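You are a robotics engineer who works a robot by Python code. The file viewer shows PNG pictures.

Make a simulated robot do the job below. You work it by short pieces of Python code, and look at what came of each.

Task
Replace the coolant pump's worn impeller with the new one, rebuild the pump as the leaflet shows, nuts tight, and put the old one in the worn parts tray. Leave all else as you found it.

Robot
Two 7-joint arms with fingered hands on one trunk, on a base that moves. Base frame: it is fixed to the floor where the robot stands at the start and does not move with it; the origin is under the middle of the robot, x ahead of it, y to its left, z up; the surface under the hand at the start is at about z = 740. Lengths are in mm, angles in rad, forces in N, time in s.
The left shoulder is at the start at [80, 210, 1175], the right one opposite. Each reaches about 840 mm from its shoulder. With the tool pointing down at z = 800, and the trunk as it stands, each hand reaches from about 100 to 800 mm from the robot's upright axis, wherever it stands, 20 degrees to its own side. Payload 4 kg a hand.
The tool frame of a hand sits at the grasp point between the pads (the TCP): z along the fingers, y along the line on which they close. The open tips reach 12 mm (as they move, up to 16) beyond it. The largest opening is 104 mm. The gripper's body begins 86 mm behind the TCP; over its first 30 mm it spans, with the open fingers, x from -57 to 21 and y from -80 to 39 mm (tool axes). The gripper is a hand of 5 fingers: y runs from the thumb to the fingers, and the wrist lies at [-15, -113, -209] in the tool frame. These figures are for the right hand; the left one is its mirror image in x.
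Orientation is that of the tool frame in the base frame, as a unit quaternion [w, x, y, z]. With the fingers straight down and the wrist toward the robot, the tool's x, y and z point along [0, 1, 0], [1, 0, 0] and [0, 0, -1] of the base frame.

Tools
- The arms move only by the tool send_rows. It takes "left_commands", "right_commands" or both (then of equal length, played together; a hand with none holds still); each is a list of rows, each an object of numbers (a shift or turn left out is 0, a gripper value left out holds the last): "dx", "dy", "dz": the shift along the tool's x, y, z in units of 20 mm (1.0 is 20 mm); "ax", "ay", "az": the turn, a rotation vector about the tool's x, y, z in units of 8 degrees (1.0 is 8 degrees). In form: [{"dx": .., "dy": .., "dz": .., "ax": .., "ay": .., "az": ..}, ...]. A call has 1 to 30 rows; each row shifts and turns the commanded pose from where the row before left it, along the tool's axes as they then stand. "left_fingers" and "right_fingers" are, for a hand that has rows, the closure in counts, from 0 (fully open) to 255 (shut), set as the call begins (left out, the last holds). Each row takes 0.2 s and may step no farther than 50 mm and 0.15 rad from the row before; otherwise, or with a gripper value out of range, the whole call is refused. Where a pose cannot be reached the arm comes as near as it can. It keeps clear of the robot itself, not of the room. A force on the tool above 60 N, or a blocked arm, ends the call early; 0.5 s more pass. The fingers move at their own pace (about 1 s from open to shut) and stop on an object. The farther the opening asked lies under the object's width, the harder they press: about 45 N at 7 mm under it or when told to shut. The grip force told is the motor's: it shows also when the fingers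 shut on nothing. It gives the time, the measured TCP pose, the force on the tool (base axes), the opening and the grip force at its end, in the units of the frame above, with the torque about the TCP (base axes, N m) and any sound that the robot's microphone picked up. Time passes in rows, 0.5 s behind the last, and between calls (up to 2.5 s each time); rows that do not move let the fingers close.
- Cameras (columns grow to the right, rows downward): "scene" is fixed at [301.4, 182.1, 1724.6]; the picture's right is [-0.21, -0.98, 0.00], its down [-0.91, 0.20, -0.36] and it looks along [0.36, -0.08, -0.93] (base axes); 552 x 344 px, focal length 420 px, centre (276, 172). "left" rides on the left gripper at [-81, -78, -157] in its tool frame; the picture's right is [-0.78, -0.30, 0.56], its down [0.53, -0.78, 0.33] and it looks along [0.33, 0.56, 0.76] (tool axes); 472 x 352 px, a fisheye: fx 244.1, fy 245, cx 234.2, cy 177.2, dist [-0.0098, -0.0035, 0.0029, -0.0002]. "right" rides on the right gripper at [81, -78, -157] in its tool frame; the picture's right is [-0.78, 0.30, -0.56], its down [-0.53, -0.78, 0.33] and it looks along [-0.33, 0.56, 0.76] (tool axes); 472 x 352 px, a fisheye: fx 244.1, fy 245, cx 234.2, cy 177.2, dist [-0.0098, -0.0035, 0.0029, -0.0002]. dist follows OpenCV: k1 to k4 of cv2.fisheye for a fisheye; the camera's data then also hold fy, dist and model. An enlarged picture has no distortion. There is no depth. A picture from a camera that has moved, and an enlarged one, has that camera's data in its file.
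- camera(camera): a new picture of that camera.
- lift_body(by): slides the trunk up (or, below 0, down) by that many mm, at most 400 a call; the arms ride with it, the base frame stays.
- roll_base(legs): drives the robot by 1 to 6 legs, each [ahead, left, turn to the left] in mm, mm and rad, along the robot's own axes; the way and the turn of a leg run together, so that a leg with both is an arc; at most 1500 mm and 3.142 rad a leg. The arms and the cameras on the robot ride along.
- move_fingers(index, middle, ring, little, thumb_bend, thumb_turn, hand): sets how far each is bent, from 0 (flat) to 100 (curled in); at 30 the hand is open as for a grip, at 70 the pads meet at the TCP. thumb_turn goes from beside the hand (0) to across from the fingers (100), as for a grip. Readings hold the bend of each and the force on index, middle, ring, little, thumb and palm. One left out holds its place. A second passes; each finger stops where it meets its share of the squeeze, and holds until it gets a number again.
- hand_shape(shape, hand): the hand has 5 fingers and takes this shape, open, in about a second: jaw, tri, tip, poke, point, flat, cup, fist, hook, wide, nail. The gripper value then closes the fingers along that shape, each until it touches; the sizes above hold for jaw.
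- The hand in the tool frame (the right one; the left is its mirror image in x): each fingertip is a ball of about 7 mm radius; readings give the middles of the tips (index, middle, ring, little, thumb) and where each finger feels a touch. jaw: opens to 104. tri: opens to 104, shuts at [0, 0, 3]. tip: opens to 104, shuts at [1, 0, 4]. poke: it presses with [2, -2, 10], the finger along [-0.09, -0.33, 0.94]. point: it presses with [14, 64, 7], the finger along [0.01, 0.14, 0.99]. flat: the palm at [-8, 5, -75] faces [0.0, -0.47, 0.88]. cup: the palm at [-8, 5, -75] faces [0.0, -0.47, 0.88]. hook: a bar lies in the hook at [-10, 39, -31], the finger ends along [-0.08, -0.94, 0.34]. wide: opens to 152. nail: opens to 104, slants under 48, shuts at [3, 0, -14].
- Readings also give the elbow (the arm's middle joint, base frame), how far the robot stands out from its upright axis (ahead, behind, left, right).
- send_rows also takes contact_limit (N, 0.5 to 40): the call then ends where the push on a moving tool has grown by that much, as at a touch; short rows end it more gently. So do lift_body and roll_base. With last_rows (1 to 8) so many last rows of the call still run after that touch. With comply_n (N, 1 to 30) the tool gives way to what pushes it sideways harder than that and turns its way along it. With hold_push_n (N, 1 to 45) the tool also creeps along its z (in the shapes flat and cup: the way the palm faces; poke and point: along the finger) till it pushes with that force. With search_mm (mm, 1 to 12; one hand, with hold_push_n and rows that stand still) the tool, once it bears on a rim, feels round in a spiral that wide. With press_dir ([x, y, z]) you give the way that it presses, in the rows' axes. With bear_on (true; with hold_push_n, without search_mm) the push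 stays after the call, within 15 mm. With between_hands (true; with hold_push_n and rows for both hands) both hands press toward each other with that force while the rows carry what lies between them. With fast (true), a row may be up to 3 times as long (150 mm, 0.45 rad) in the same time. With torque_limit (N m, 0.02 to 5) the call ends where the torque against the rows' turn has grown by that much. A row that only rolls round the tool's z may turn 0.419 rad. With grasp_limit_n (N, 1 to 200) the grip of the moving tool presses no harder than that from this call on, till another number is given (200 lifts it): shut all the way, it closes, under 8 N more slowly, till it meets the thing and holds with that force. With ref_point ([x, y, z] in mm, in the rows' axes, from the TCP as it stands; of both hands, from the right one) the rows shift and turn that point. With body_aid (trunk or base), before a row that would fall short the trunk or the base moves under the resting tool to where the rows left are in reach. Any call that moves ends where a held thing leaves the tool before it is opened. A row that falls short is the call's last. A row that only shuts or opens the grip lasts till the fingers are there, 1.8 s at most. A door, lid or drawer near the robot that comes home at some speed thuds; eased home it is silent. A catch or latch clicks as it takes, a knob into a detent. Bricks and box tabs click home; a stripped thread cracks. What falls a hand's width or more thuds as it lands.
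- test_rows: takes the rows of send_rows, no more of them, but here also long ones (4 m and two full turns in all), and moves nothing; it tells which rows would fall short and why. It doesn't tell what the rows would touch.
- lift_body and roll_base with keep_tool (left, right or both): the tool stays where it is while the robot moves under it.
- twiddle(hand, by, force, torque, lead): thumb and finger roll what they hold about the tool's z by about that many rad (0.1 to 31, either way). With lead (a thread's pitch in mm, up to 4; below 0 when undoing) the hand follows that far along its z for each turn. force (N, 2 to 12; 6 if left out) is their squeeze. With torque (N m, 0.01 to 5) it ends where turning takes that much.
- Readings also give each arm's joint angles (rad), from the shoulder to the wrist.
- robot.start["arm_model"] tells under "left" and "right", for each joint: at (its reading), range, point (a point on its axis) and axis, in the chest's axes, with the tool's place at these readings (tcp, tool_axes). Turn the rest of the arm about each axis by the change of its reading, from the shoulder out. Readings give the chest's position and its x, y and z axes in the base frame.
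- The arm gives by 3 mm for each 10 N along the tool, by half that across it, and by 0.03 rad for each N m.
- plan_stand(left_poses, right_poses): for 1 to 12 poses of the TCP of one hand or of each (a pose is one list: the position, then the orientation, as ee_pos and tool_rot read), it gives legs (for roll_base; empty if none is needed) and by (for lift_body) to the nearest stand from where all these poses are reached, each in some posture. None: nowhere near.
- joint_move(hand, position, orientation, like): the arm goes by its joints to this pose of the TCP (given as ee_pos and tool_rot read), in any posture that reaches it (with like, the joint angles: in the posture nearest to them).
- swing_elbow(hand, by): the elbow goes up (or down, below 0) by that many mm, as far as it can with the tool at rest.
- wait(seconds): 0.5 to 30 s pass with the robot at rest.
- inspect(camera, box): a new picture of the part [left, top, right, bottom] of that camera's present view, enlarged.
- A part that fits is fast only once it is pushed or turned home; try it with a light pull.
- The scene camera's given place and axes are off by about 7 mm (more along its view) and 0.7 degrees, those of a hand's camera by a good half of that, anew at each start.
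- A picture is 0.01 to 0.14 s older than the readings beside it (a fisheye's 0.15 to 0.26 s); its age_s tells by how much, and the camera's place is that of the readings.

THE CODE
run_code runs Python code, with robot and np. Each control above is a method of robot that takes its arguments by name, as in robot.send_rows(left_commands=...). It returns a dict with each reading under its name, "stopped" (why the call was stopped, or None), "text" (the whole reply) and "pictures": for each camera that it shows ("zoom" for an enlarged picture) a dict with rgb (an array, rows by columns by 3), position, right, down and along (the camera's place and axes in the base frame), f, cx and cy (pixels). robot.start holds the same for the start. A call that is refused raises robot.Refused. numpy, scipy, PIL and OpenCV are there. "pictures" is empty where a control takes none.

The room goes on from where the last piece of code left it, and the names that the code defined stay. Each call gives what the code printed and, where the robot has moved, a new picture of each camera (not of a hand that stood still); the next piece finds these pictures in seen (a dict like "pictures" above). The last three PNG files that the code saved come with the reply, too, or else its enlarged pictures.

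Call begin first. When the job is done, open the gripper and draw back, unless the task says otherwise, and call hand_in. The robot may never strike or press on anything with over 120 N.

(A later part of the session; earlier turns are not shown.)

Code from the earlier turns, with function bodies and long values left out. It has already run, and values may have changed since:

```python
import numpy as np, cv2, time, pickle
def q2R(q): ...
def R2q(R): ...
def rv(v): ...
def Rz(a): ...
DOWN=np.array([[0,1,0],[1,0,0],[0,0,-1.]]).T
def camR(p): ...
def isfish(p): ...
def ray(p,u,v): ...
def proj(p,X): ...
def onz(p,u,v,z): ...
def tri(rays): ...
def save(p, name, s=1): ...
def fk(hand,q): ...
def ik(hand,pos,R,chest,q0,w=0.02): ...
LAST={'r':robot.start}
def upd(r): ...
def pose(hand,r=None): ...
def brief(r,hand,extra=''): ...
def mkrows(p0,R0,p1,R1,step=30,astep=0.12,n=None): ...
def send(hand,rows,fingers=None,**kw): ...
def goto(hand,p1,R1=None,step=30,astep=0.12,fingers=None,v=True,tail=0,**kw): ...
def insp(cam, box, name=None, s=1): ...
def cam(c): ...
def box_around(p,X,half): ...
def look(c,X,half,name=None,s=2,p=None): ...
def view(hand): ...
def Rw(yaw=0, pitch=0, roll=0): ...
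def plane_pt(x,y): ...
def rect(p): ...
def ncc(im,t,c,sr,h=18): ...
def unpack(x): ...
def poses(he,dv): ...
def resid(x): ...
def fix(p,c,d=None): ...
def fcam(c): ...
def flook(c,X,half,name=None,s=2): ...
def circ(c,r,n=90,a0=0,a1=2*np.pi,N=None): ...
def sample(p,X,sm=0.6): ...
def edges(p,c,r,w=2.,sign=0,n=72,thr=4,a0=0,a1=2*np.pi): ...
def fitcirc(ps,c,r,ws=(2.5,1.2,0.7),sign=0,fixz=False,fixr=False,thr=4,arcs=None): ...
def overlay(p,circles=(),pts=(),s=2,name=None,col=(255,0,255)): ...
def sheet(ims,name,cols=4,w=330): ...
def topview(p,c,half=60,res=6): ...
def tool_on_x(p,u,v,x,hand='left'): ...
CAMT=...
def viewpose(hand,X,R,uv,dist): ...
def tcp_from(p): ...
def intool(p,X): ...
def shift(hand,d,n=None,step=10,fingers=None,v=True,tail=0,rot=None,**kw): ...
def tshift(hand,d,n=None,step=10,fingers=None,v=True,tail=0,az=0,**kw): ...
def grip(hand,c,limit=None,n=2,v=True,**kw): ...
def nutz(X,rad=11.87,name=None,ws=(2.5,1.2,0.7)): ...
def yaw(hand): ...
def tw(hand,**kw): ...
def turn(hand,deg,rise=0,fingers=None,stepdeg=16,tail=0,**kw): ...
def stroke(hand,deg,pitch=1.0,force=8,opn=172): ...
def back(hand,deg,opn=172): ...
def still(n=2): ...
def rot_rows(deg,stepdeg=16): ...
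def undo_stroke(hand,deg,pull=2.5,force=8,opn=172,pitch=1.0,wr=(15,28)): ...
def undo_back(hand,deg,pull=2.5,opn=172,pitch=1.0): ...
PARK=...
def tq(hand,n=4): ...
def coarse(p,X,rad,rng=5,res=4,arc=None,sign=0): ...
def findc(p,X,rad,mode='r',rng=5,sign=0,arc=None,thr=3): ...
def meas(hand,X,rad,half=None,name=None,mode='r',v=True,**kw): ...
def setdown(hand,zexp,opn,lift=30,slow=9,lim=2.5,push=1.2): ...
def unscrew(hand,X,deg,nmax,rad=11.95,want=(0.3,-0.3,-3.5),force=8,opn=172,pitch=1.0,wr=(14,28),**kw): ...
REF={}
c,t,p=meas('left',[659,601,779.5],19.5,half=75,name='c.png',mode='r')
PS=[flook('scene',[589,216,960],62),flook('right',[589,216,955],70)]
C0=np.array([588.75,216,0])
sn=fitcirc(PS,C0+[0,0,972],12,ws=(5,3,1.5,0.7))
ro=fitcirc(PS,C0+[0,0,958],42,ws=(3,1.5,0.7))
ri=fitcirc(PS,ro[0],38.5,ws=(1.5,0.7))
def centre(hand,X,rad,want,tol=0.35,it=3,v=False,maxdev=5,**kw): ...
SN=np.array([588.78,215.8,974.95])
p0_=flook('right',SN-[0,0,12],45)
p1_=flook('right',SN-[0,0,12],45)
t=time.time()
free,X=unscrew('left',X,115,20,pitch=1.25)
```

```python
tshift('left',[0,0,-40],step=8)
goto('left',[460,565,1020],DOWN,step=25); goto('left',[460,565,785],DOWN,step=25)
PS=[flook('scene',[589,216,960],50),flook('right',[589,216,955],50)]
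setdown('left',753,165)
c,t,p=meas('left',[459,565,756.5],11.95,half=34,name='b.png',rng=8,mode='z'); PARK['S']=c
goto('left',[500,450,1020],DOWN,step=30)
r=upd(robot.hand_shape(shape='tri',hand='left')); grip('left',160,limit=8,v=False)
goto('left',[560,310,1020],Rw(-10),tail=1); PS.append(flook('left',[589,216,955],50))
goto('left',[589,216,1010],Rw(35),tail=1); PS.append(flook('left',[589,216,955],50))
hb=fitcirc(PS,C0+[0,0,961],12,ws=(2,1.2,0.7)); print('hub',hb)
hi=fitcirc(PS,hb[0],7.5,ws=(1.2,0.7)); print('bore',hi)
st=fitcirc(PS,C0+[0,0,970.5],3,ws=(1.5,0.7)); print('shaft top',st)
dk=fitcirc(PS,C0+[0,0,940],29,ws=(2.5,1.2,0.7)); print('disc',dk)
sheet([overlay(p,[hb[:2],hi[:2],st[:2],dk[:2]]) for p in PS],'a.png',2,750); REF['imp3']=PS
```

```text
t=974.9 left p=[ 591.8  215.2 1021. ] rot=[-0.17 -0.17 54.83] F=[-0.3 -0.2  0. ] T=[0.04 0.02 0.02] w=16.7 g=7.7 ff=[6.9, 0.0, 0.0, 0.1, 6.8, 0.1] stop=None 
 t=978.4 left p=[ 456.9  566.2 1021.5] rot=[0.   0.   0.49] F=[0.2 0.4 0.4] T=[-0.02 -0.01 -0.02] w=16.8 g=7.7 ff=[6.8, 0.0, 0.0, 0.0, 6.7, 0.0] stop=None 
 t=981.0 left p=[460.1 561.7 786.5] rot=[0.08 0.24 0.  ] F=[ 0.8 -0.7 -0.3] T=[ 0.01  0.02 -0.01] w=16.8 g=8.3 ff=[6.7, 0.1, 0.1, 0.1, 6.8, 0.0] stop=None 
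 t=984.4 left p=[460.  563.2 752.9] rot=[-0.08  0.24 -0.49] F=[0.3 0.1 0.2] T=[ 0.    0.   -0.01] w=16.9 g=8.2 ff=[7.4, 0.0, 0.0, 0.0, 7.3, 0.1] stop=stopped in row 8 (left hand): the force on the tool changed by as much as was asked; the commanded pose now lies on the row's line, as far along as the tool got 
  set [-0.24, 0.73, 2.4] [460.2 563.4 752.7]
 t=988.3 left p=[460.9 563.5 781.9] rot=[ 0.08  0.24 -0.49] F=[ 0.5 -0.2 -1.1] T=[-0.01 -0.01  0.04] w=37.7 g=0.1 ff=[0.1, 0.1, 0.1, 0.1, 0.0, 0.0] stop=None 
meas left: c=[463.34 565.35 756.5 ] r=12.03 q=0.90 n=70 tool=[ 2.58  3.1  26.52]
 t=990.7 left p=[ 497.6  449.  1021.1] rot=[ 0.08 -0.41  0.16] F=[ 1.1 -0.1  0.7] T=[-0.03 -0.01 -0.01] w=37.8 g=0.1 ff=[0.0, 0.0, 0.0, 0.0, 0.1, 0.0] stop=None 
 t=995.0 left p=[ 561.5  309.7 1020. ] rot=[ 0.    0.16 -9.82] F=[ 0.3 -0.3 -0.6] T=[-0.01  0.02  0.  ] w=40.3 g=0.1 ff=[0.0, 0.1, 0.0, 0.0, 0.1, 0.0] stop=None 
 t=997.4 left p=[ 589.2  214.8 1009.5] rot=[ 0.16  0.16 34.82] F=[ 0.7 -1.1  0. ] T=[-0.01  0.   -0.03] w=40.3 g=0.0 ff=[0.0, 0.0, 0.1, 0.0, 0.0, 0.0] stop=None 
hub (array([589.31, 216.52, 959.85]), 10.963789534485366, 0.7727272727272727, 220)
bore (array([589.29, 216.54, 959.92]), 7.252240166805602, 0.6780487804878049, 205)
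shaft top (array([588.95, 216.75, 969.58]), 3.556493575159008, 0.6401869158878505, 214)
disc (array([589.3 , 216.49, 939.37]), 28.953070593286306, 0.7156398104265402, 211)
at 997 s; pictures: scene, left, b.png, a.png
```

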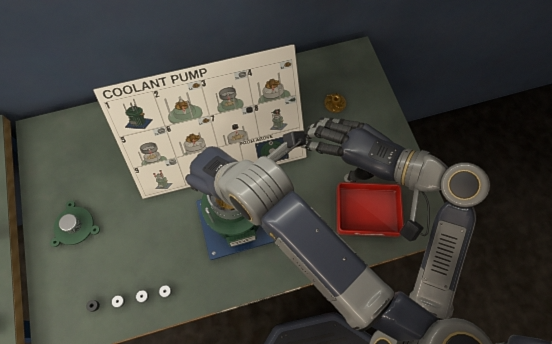

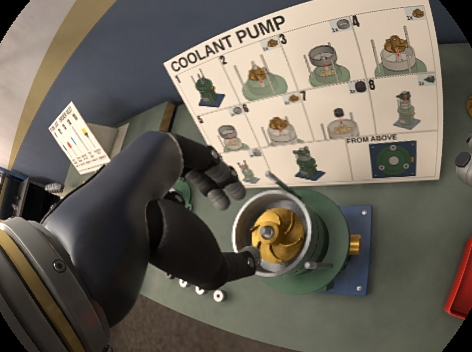

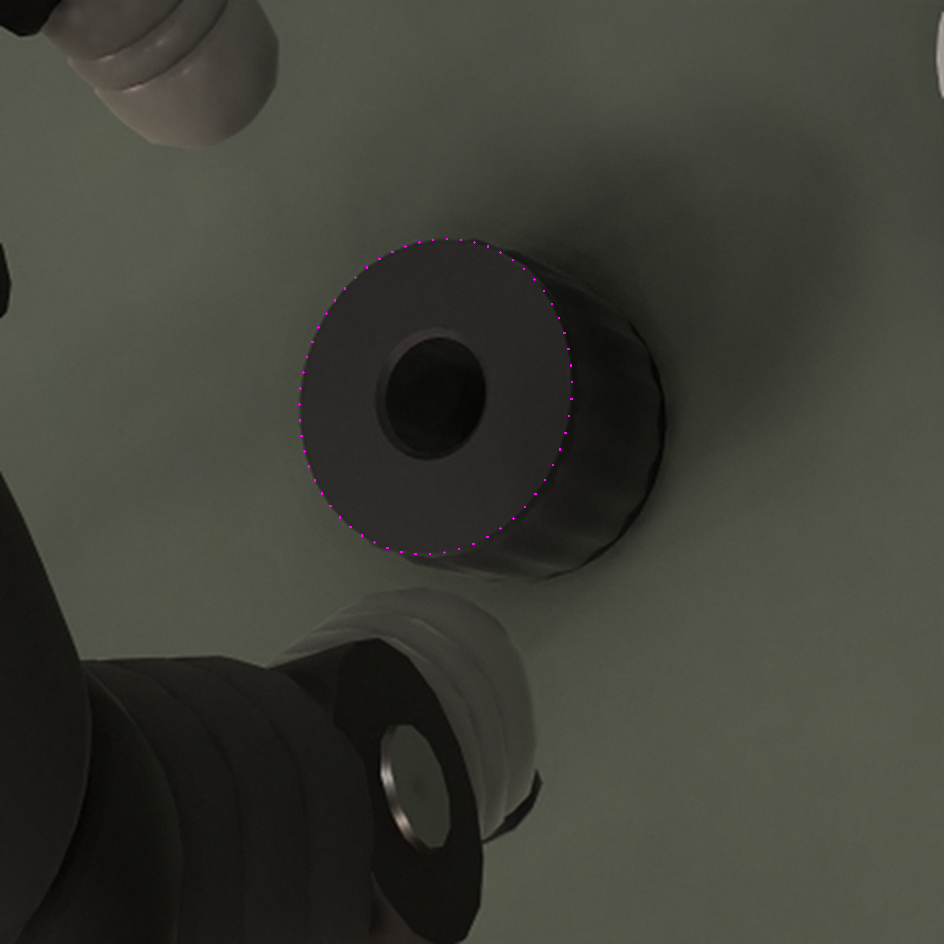

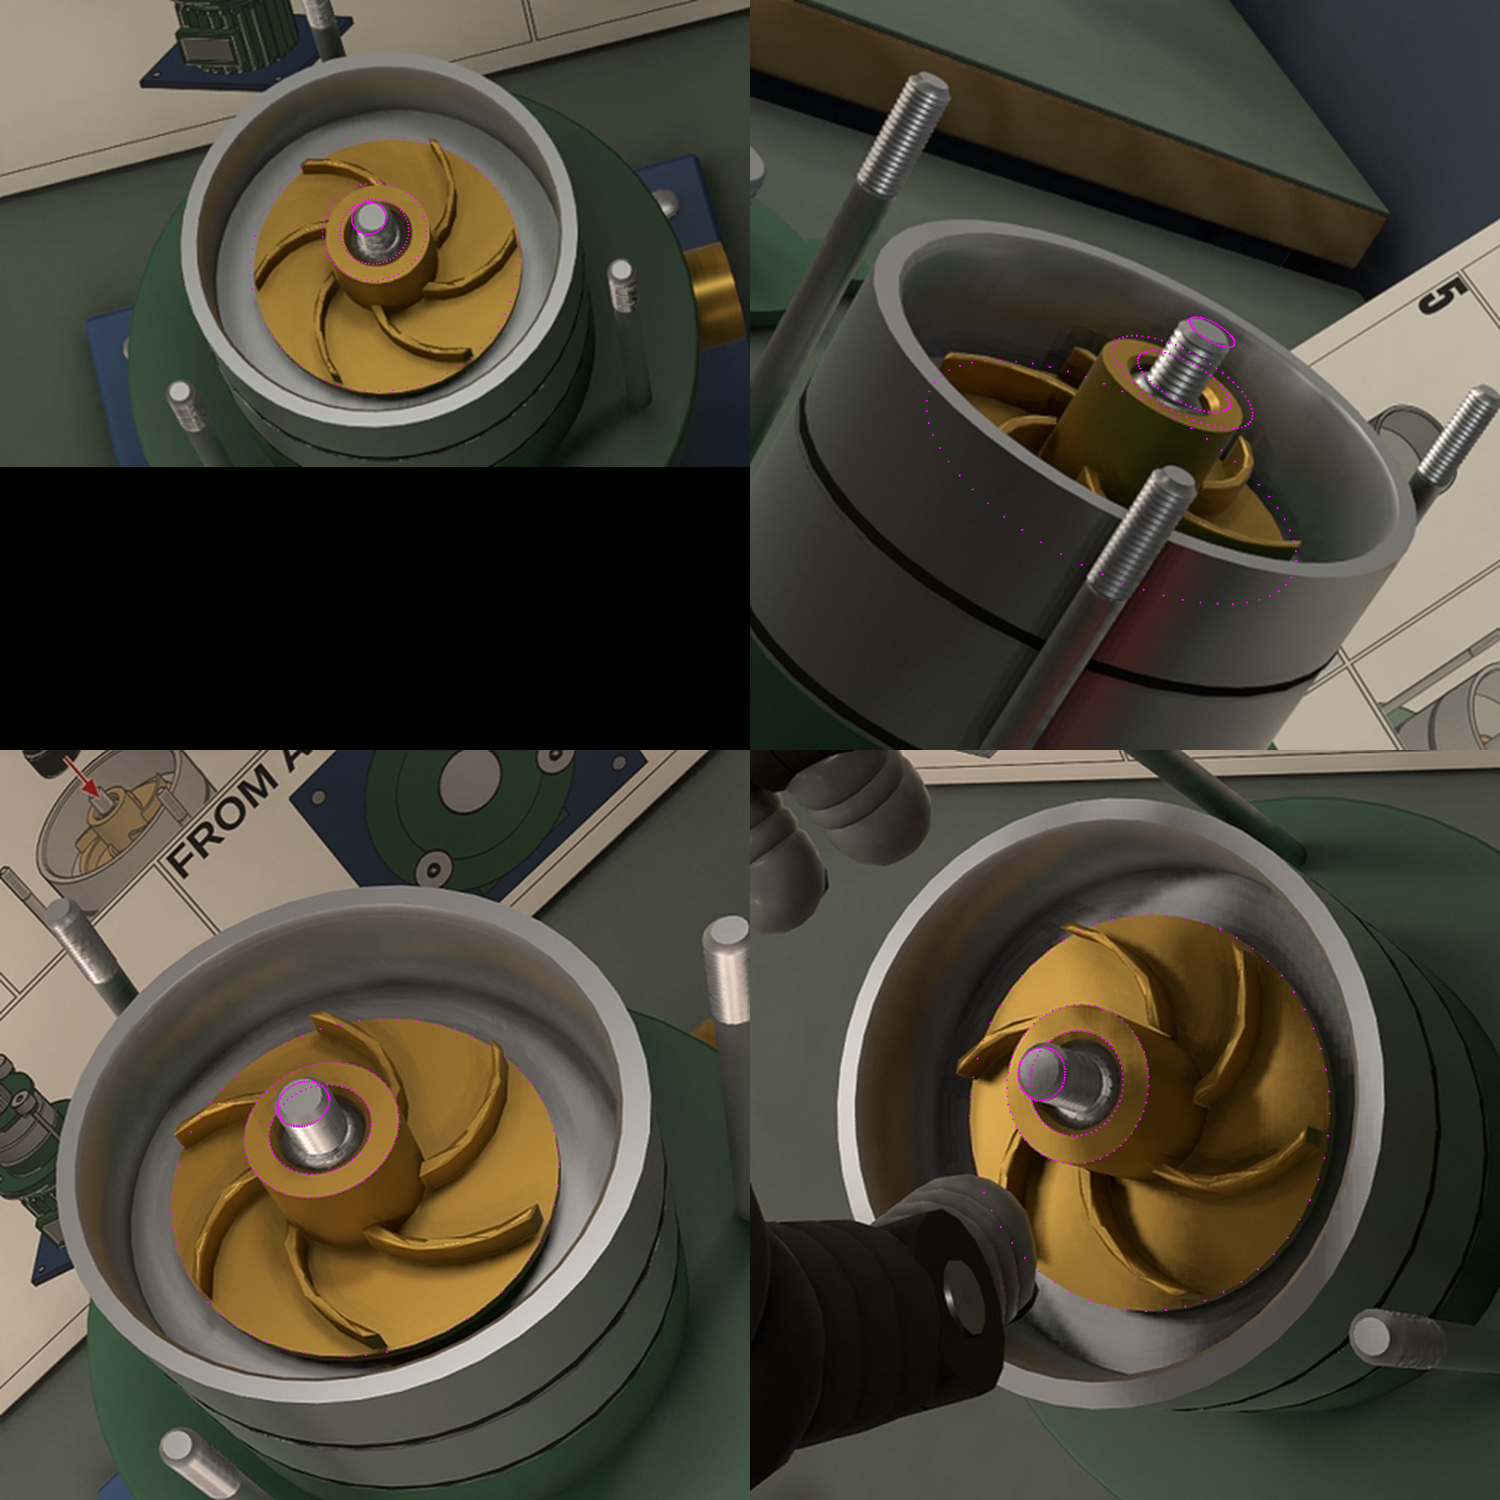

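```python
print(LAST['r']['left_elbow'],LAST['r']['left_joint angles'])
r=upd(robot.swing_elbow(hand='left',by=110)); print(r['left_elbow'],r['left_joint angles'],r['stopped']); brief(r,'left')
grip('left',178,v=True)
H3=np.array([588.9,216.0,960.2])
centre('left',H3,11.0,[0,0.8,20],v=True,it=1,mode='z')
centre('left',H3,11.0,[0,0.8,8],v=True,it=1,mode='z')
centre('left',H3,11.0,[0,0.8,-3],v=True,tol=1.0,it=2,mode='z')
meas('left',H3,11,half=50,mode='z',name='b.png'); flook('right',H3,50,'a.png');
```

```text
[240.9, -8.5, 1182.8] [-1.304, 1.363, 1.52, 1.873, -1.424, -1.037, 0.065]
[244.7, -15.0, 1250.1] [-1.299, 1.574, 1.677, 1.874, -1.567, -0.826, 0.042] None
 t=998.5 left p=[ 587.9  217.6 1008.5] rot=[ 0.16  0.16 34.82] F=[ 0.3 -0.4  0.2] T=[0.02 0.   0.01] w=40.3 g=0.1 ff=[0.0, 0.0, 0.0, 0.1, 0.0, 0.1] stop=None 
grip t=999.8 left p=[ 587.9  217.4 1008.5] rot=[ 0.16  0.16 34.82] F=[ 0.  -0.1  0. ] T=[ 0.    0.01 -0.01] w=33.2 g=0.0 ff=[0.1, 0.0, 0.0, 0.0, 0.0, 0.1] stop=None 
   tips [[-8.7, 22.8, 3.3], [8.0, 23.3, 3.5], [25.4, -6.9, -54.9], [35.5, -7.1, -61.9], [0.0, -23.9, 2.8]]
   centre [588.25 215.63 960.2 ] [-1.79 -0.75 28.65] 0.96 10.95
   centre [588.12 213.51 960.2 ] [-1.62 -0.57 12.57] 0.96 10.82
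   centre [588.49 214.83 960.2 ] [ 0.37  1.14 12.45] 0.99 10.89
   centre [589.75 214.58 960.2 ] [ 0.67 -0.69  1.02] 0.97 10.85
meas left: c=[586.91 214.78 960.2 ] r=10.92 q=0.90 n=67 tool=[ 1.1   0.63 -3.24]
at 1004 s; pictures: scene, left, b.png, a.png
```

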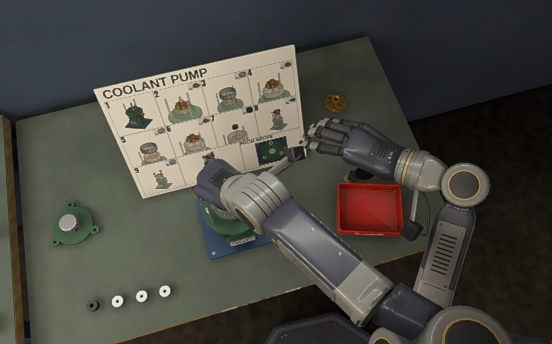

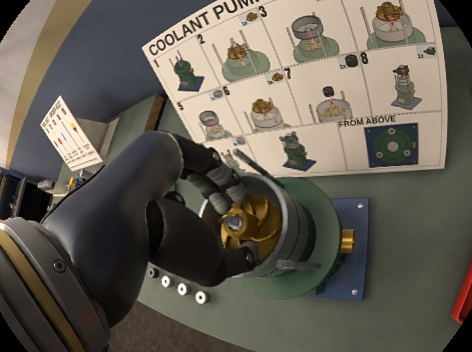

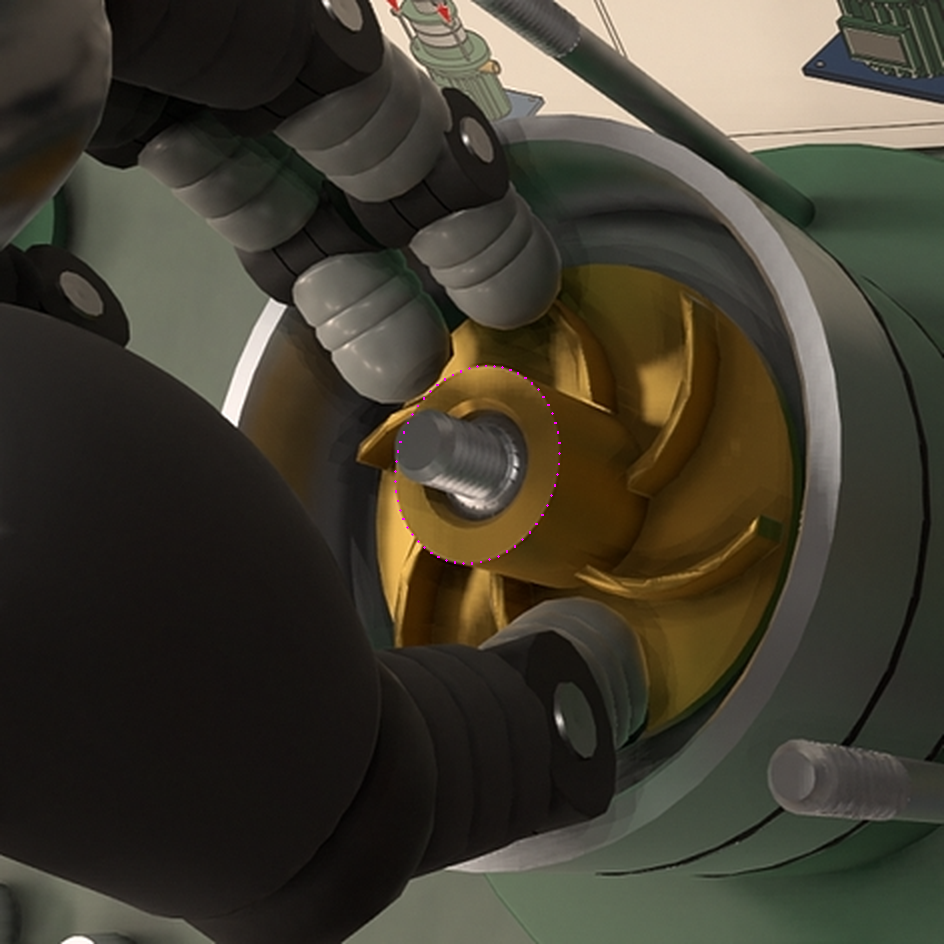

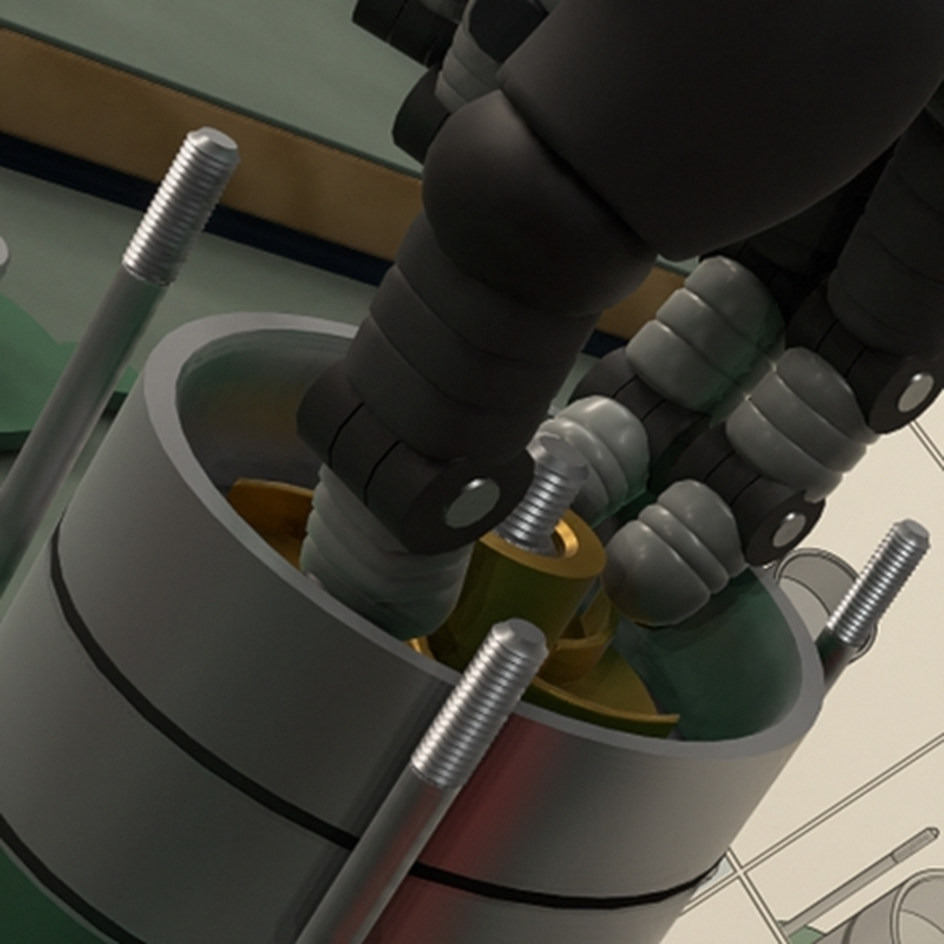

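```python
r=grip('left',255,limit=10); print(r['left_touch'])
for i in range(4):
    r=tshift('left',[0,0,-10],step=2,tail=3,contact_limit=6); print(r['left_mean force'])
    if r['stopped']: break
P,R=pose('left')
meas('left',P+[0,0,3],11,half=50,mode='r',name='b.png'); flook('right',P-[0,0,25],55,'a.png');
```

```text
grip t=1005.6 left p=[588.4 215.7 956.2] rot=[-0.08  0.08 34.82] F=[3.3 0.2 1.4] T=[ 0.02 -0.07 -0.04] w=15.6 g=9.9 ff=[5.9, 4.8, 0.0, 0.0, 6.7, 0.0] stop=None 
   tips [[-9.1, 12.5, 3.4], [9.5, 11.6, 3.9], [24.8, -7.1, -63.2], [36.0, -7.0, -68.9], [-0.9, -16.5, 2.0]]
[[-3.8, 10.2, 5.0], [5.6, 8.4, 3.7], None, None, [-0.5, -10.7, 1.3]]
 t=1007.4 left p=[588.5 214.2 964.5] rot=[ 0.    0.33 34.97] F=[ 1.8  0.8 -2.1] T=[ 0.   -0.02  0.02] w=15.2 g=10.4 ff=[5.4, 5.6, 0.0, 0.0, 7.4, 0.0] stop=None 
[2.11, 0.57, -2.1]
 t=1009.3 left p=[588.7 214.9 974.1] rot=[-0.08  0.25 34.97] F=[ 3.   0.6 -2.1] T=[ 0.03 -0.04  0.01] w=15.0 g=10.2 ff=[5.7, 5.7, 0.0, 0.1, 6.9, 0.0] stop=None 
[2.09, 1.03, -1.29]
 t=1011.1 left p=[588.2 214.  984.4] rot=[ 0.    0.33 34.97] F=[ 0.6  0.3 -1.5] T=[0.   0.01 0.  ] w=13.7 g=7.3 ff=[3.0, 3.8, 0.0, 0.0, 5.1, 0.1] stop=None 
[1.07, 0.09, -1.27]
 t=1012.9 left p=[587.4 214.  993.5] rot=[ 0.    0.33 34.97] F=[-0.7 -0.9 -1.4] T=[ 0.01 -0.01  0.01] w=15.3 g=9.9 ff=[5.6, 5.9, 0.0, 0.1, 8.2, 0.1] stop=None 
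[0.21, -0.03, -1.61]
meas left: c=[586.95 215.05 997.67] r=11.00 q=0.94 n=63 tool=[ 1.23 -0.71 -2.49]
at 1013 s; pictures: scene, left, b.png, a.png
```

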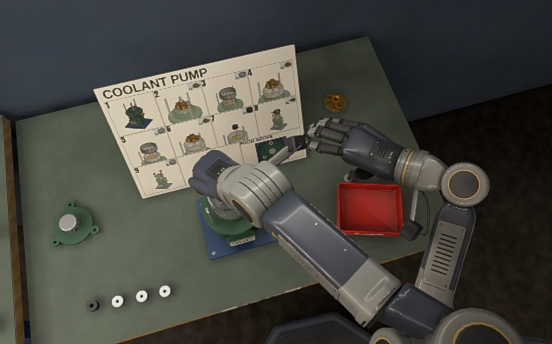

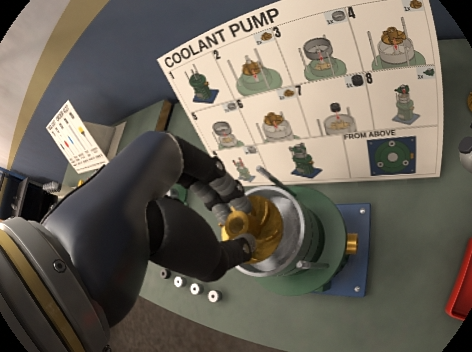

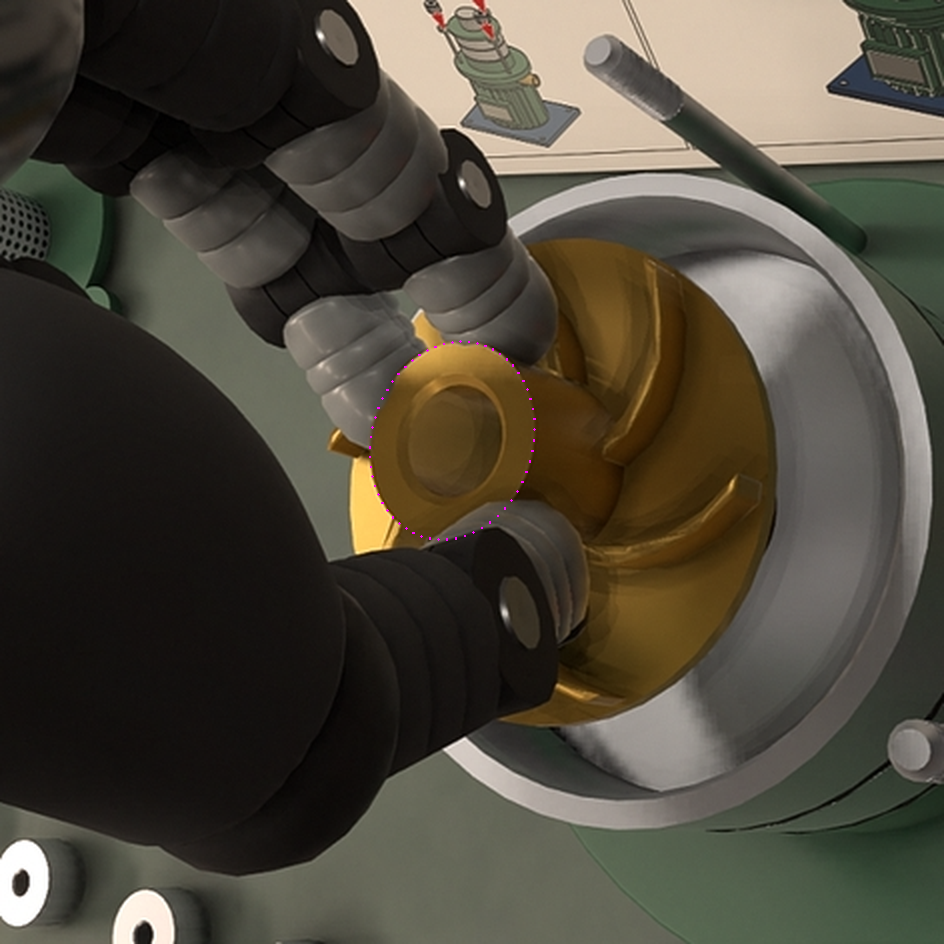

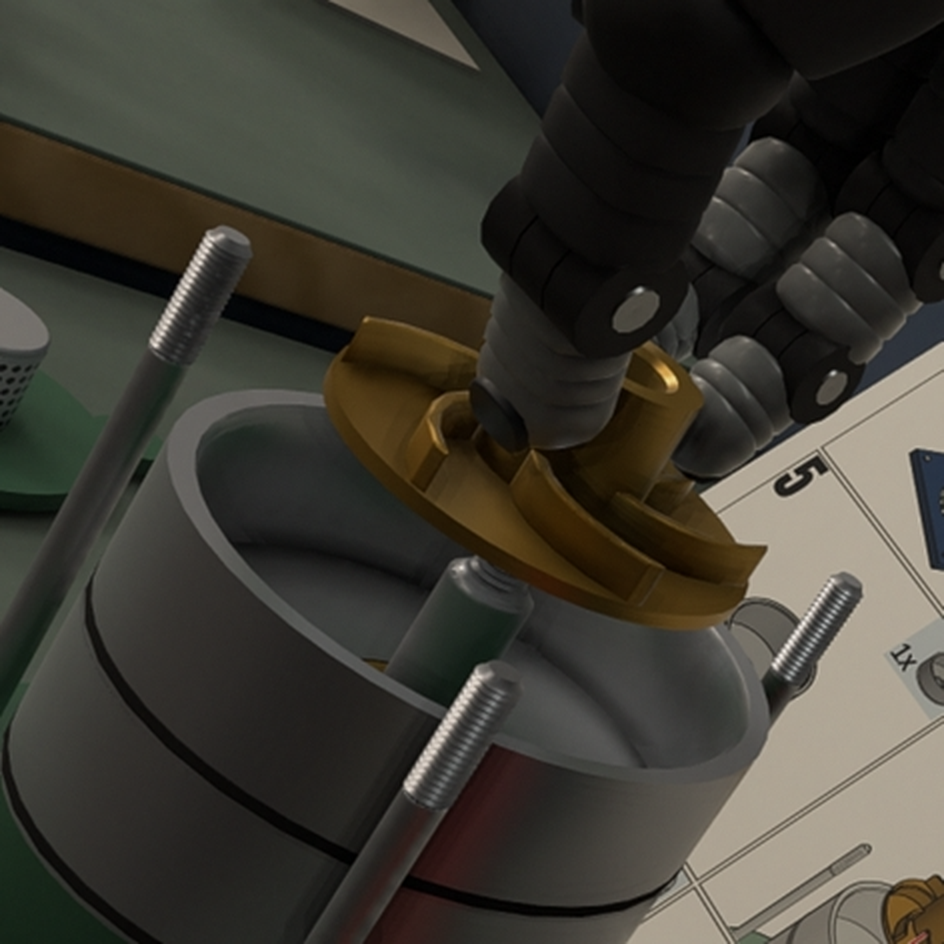

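```python
tshift('left',[0,0,-35],step=8)
p0,R0=pose('left'); print(robot.test_rows(left_commands=mkrows(p0,R0,np.array([550,400,1025.]),DOWN,20,0.08))['text'])
r=goto('left',[550,400,1025],DOWN,step=20,astep=0.08); print(r['left_elbow'],r['left_joint angles'])
r=goto('left',[550,400,795],DOWN,step=20); print(r['left_elbow'],r['left_joint angles'])
setdown('left',763.5,165)
c,t,p=meas('left',[550,400,766.5],11,half=42,name='b.png',rng=8,mode='z'); PARK['I3']=c
PS=[flook('scene',[589,216,950],55,'a.png'),flook('right',[589,216,950],55)]
```

```text
t=1014.4 left p=[ 586.4  214.1 1031.4] rot=[ 0.    0.33 34.97] F=[ 0.1 -0.7 -0.9] T=[-0.01  0.01  0.  ] w=15.3 g=10.1 ff=[5.6, 6.0, 0.0, 0.1, 8.2, 0.0] stop=None 
every row is in reach
left fingertips at the last pose, as now bent (base frame): [[565.0, 393.0, 1020.0], [564.0, 410.0, 1021.0], [548.0, 426.0, 1090.0], [548.0, 438.0, 1094.0], [536.0, 401.0, 1022.0]]
 t=1017.5 left p=[ 552.8  402.2 1023.4] rot=[-0.08 -0.24 -0.32] F=[ 0.1  0.  -1.7] T=[ 0.03  0.01 -0.01] w=15.4 g=10.0 ff=[5.1, 5.9, 0.1, 0.0, 8.2, 0.0] stop=None 
[437.5, 117.5, 1243.3] [-0.51, 1.559, 1.611, 2.016, -0.89, -1.511, -1.541]
 t=1020.5 left p=[550.6 397.1 794.3] rot=[-0.16  0.    0.24] F=[-0.8 -0.6 -0.6] T=[ 0.02 -0.01 -0.01] w=15.5 g=10.3 ff=[5.3, 5.7, 0.1, 0.2, 8.2, 0.0] stop=None 
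[418.6, 138.6, 1126.0] [-0.487, 1.11, 2.124, 1.67, -0.286, -1.154, -1.751]
 t=1024.0 left p=[550.6 397.9 764.7] rot=[-0.24 -0.08  0.16] F=[ 0.5 -0.5  0.4] T=[-0.03 -0.03  0.  ] w=15.6 g=10.2 ff=[5.5, 5.8, 0.0, 0.0, 8.3, 0.0] stop=stopped in row 9 (left hand): the force on the tool changed by as much as was asked; the commanded pose now lies on the row's line, as far along as the tool got 
  set [-0.4, -0.6, 3.03] [550.7 397.9 764.3]
 t=1028.6 left p=[550.6 397.9 791.5] rot=[-0.08 -0.08  0.16] F=[ 0.3 -0.9  0.3] T=[ 0.01  0.02 -0.06] w=34.8 g=0.1 ff=[0.0, 0.0, 0.0, 0.0, 0.0, 0.0] stop=None 
meas left: c=[551.14 398.55 766.5 ] r=11.19 q=0.97 n=68 tool=[ 2.12  0.69 26.57]
at 1029 s; pictures: scene, left, b.png, a.png
```

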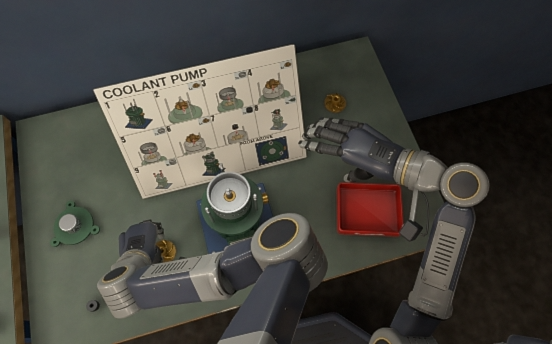

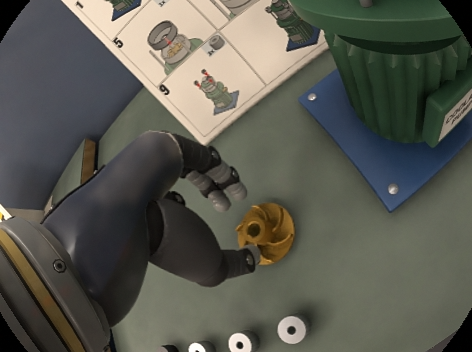

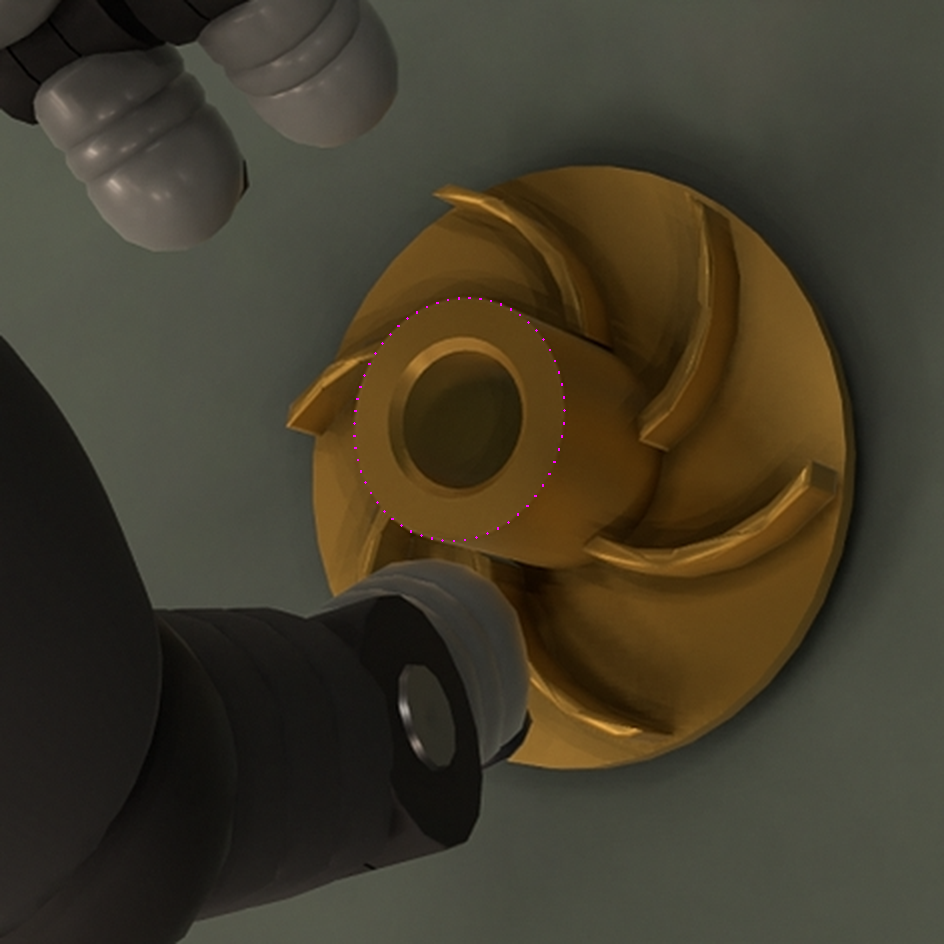

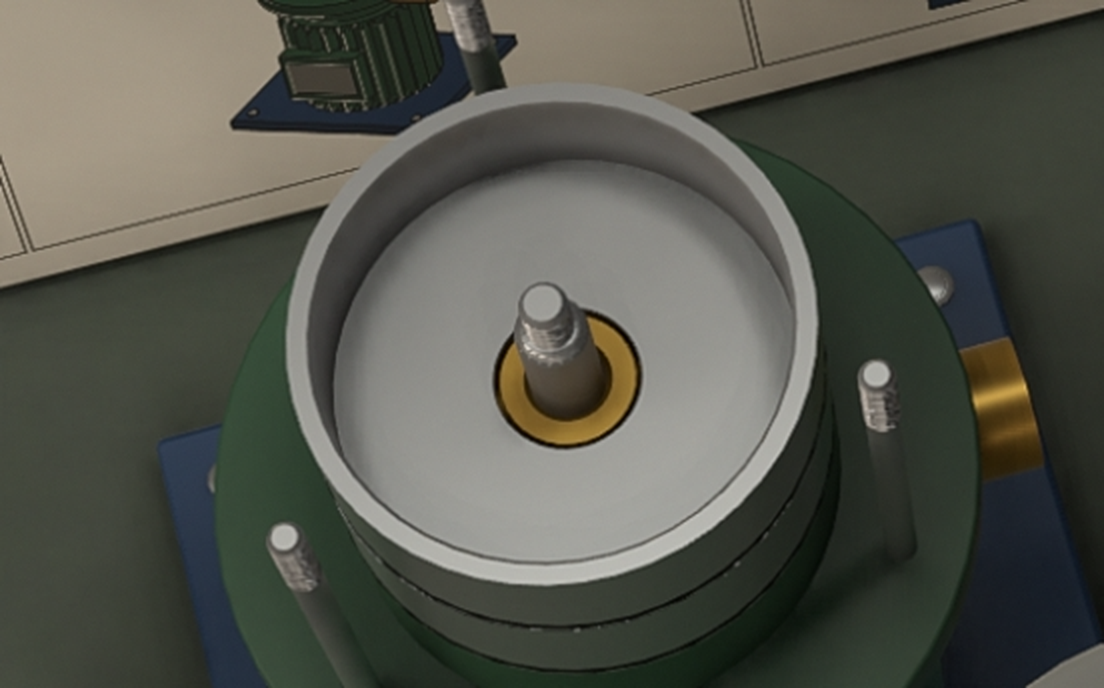

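```python
goto('left',[550,430,1000],DOWN,step=30,v=False); r=goto('left',[560,480,1080],DOWN,step=30); print(r['left_elbow'],r['left_joint angles'])
QL=[1.3,1.3,-1.3,1.9,1.1,-1.4,0.3]
try:
    r=upd(robot.joint_move(hand='left',position=[560,480,1080],orientation=R2q(DOWN),like=QL)); brief(r,'left'); print(r['left_elbow'],r['left_joint angles'])
except robot.Refused as e: print('refused',e)
for c in (0,20,40):
    r=send('left',still(2),c); print(c,r['left_width'],r['left_fingertips'])
```

```text
t=1032.2 left p=[ 560.3  480.4 1080.7] rot=[ 0.16  0.49 -0.16] F=[-0.9 -0.3  0.5] T=[ 0.01 -0.01  0.04] w=34.8 g=0.0 ff=[0.0, 0.0, 0.0, 0.0, 0.1, 0.0] stop=None 
[472.8, 197.2, 1258.4] [-0.209, 1.634, 1.438, 1.794, -1.018, -1.677, -1.525]
 t=1037.7 left p=[ 560.7  479.6 1078.7] rot=[ 0.08 -0.08  0.  ] F=[ 0.1 -0.2  0.3] T=[ 0.01 -0.01  0.01] w=34.8 g=0.0 ff=[0.0, 0.0, 0.0, 0.1, 0.1, 0.0] stop=None 
[191.3, 562.5, 1143.7] [1.482, 1.255, -1.121, 1.806, 1.218, -1.426, 0.169]
0 99.0 [[-9.0, 58.9, 2.5], [9.3, 59.1, 4.2], [25.5, -7.1, -55.1], [35.4, -8.0, -62.7], [-0.1, -58.7, 1.7]]
20 94.7 [[-8.9, 55.3, 3.8], [8.6, 54.9, 3.6], [25.5, -7.1, -55.1], [35.4, -8.0, -62.7], [-0.3, -56.0, 3.0]]
40 87.0 [[-7.4, 51.1, 3.7], [9.3, 50.0, 3.4], [25.5, -7.1, -55.1], [36.5, -7.7, -61.4], [0.2, -52.1, 3.3]]
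at 1045 s; pictures: scene, left
```

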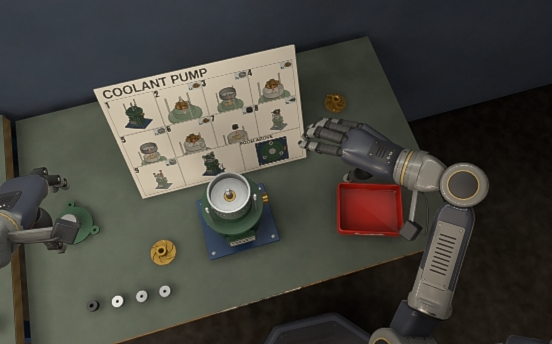

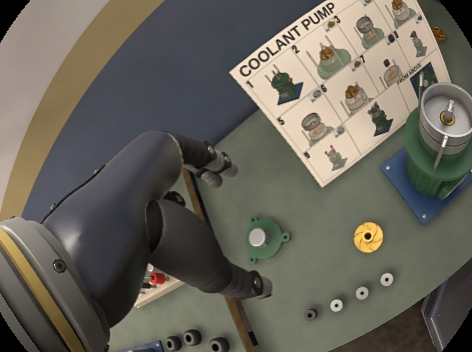

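```python
goto('left',[589,216,1020],Rw(37),fingers=10,step=25,tail=1); print(LAST['r']['left_elbow'],LAST['r']['left_joint angles'])
R2=np.array([588.85,215.9,957.2])
def arc_cam(hand,half=110):
    P,R=pose(hand); c=R@CAMT[hand][0]; a=np.arctan2(c[1],c[0]); return (a-np.radians(half),a+np.radians(half))
centre('left',R2,42,[0,0.3,32],v=True,it=1,mode='z',rng=3)
centre('left',R2,42,[0,0.3,12],v=True,it=1,mode='z',rng=3)
c,e=centre('left',R2,42,[0,0.3,-7],v=True,tol=1.0,it=2,mode='z',rng=3)
meas('left',R2,42,half=75,mode='z',name='b.png',rng=3); flook('right',R2,75,'a.png'); brief(LAST['r'],'left')
```

```text
t=1047.8 left p=[ 588.9  216.5 1021.1] rot=[ 0.08  0.08 36.77] F=[ 0.2 -0.6  0.5] T=[-0.02  0.02  0.03] w=94.4 g=0.0 ff=[0.1, 0.1, 0.0, 0.1, 0.0, 0.0] stop=None 
[422.9, 448.5, 1178.5] [0.546, 1.349, -1.466, 1.864, 0.744, -1.918, 1.766]
   centre [588.44 215.32 957.2 ] [-0.51  0.43 30.3 ] 0.99 41.78
   centre [588.09 215.73 957.2 ] [-0.75 -1.21 22.39] 0.97 41.98
Traceback (most recent call last):
  File "code53", line 8, in <module>
    c,e=centre('left',R2,42,[0,0.3,-7],v=True,tol=1.0,it=2,mode='z',rng=3)
        ~~~~~~^^^^^^^^^^^^^^^^^^^^^^^^^^^^^^^^^^^^^^^^^^^^^^^^^^^^^^^^^^^^
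  File "code46", line 8, in centre
    overlay(p,[(c,LAST['rad'])],name='bad.png'); raise Exception(f'bad fit {q} {c} {LAST["rad"]}')
                                                 ^^^^^^^^^^^^^^^^^^^^^^^^^^^^^^^^^^^^^^^^^^^^^^^^^
Exception: bad fit 0.9827586206896551 [587.7  213.89 957.2 ] 41.28219601447556
at 1051 s; pictures: scene, left, bad.png
```

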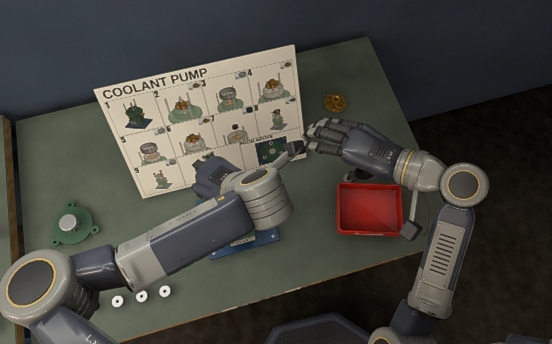

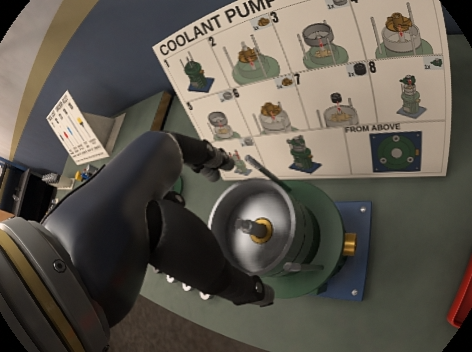

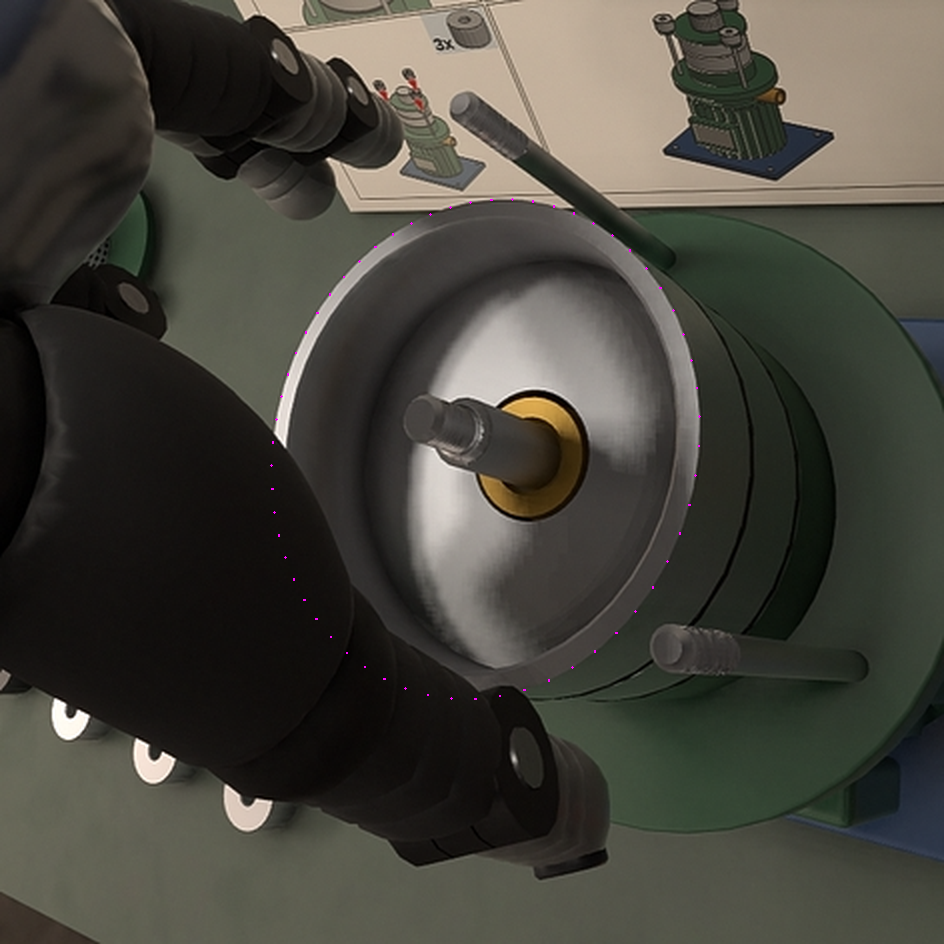

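```python
c,e=centre('left',R2,42,[0,0.3,-7],v=True,tol=1.0,it=2,mode='r',rng=3,maxdev=6)
meas('left',R2,42,half=75,mode='r',name='b.png',rng=3); flook('right',R2,75,'a.png'); brief(LAST['r'],'left')
```

```text
centre [588.03 215.85 954.13] [ 0.62  0.68 20.65] 0.93 42.0
   centre [589.24 216.47 957.13] [ 0.23  0.58 -2.1 ] 0.98 42.0
meas left: c=[589.03 216.42 957.53] r=42.00 q=0.96 n=53 tool=[-0.1  -0.79 -7.03]
 t=1053.0 left p=[589.  216.4 950.9] rot=[-0.08  0.08 36.77] F=[-0.5  0.  -0.2] T=[ 0.   -0.01  0.01] w=94.4 g=0.0 ff=[0.1, 0.0, 0.0, 0.1, 0.0, 0.0] stop=None
at 1053 s; pictures: scene, left, b.png, a.png
```

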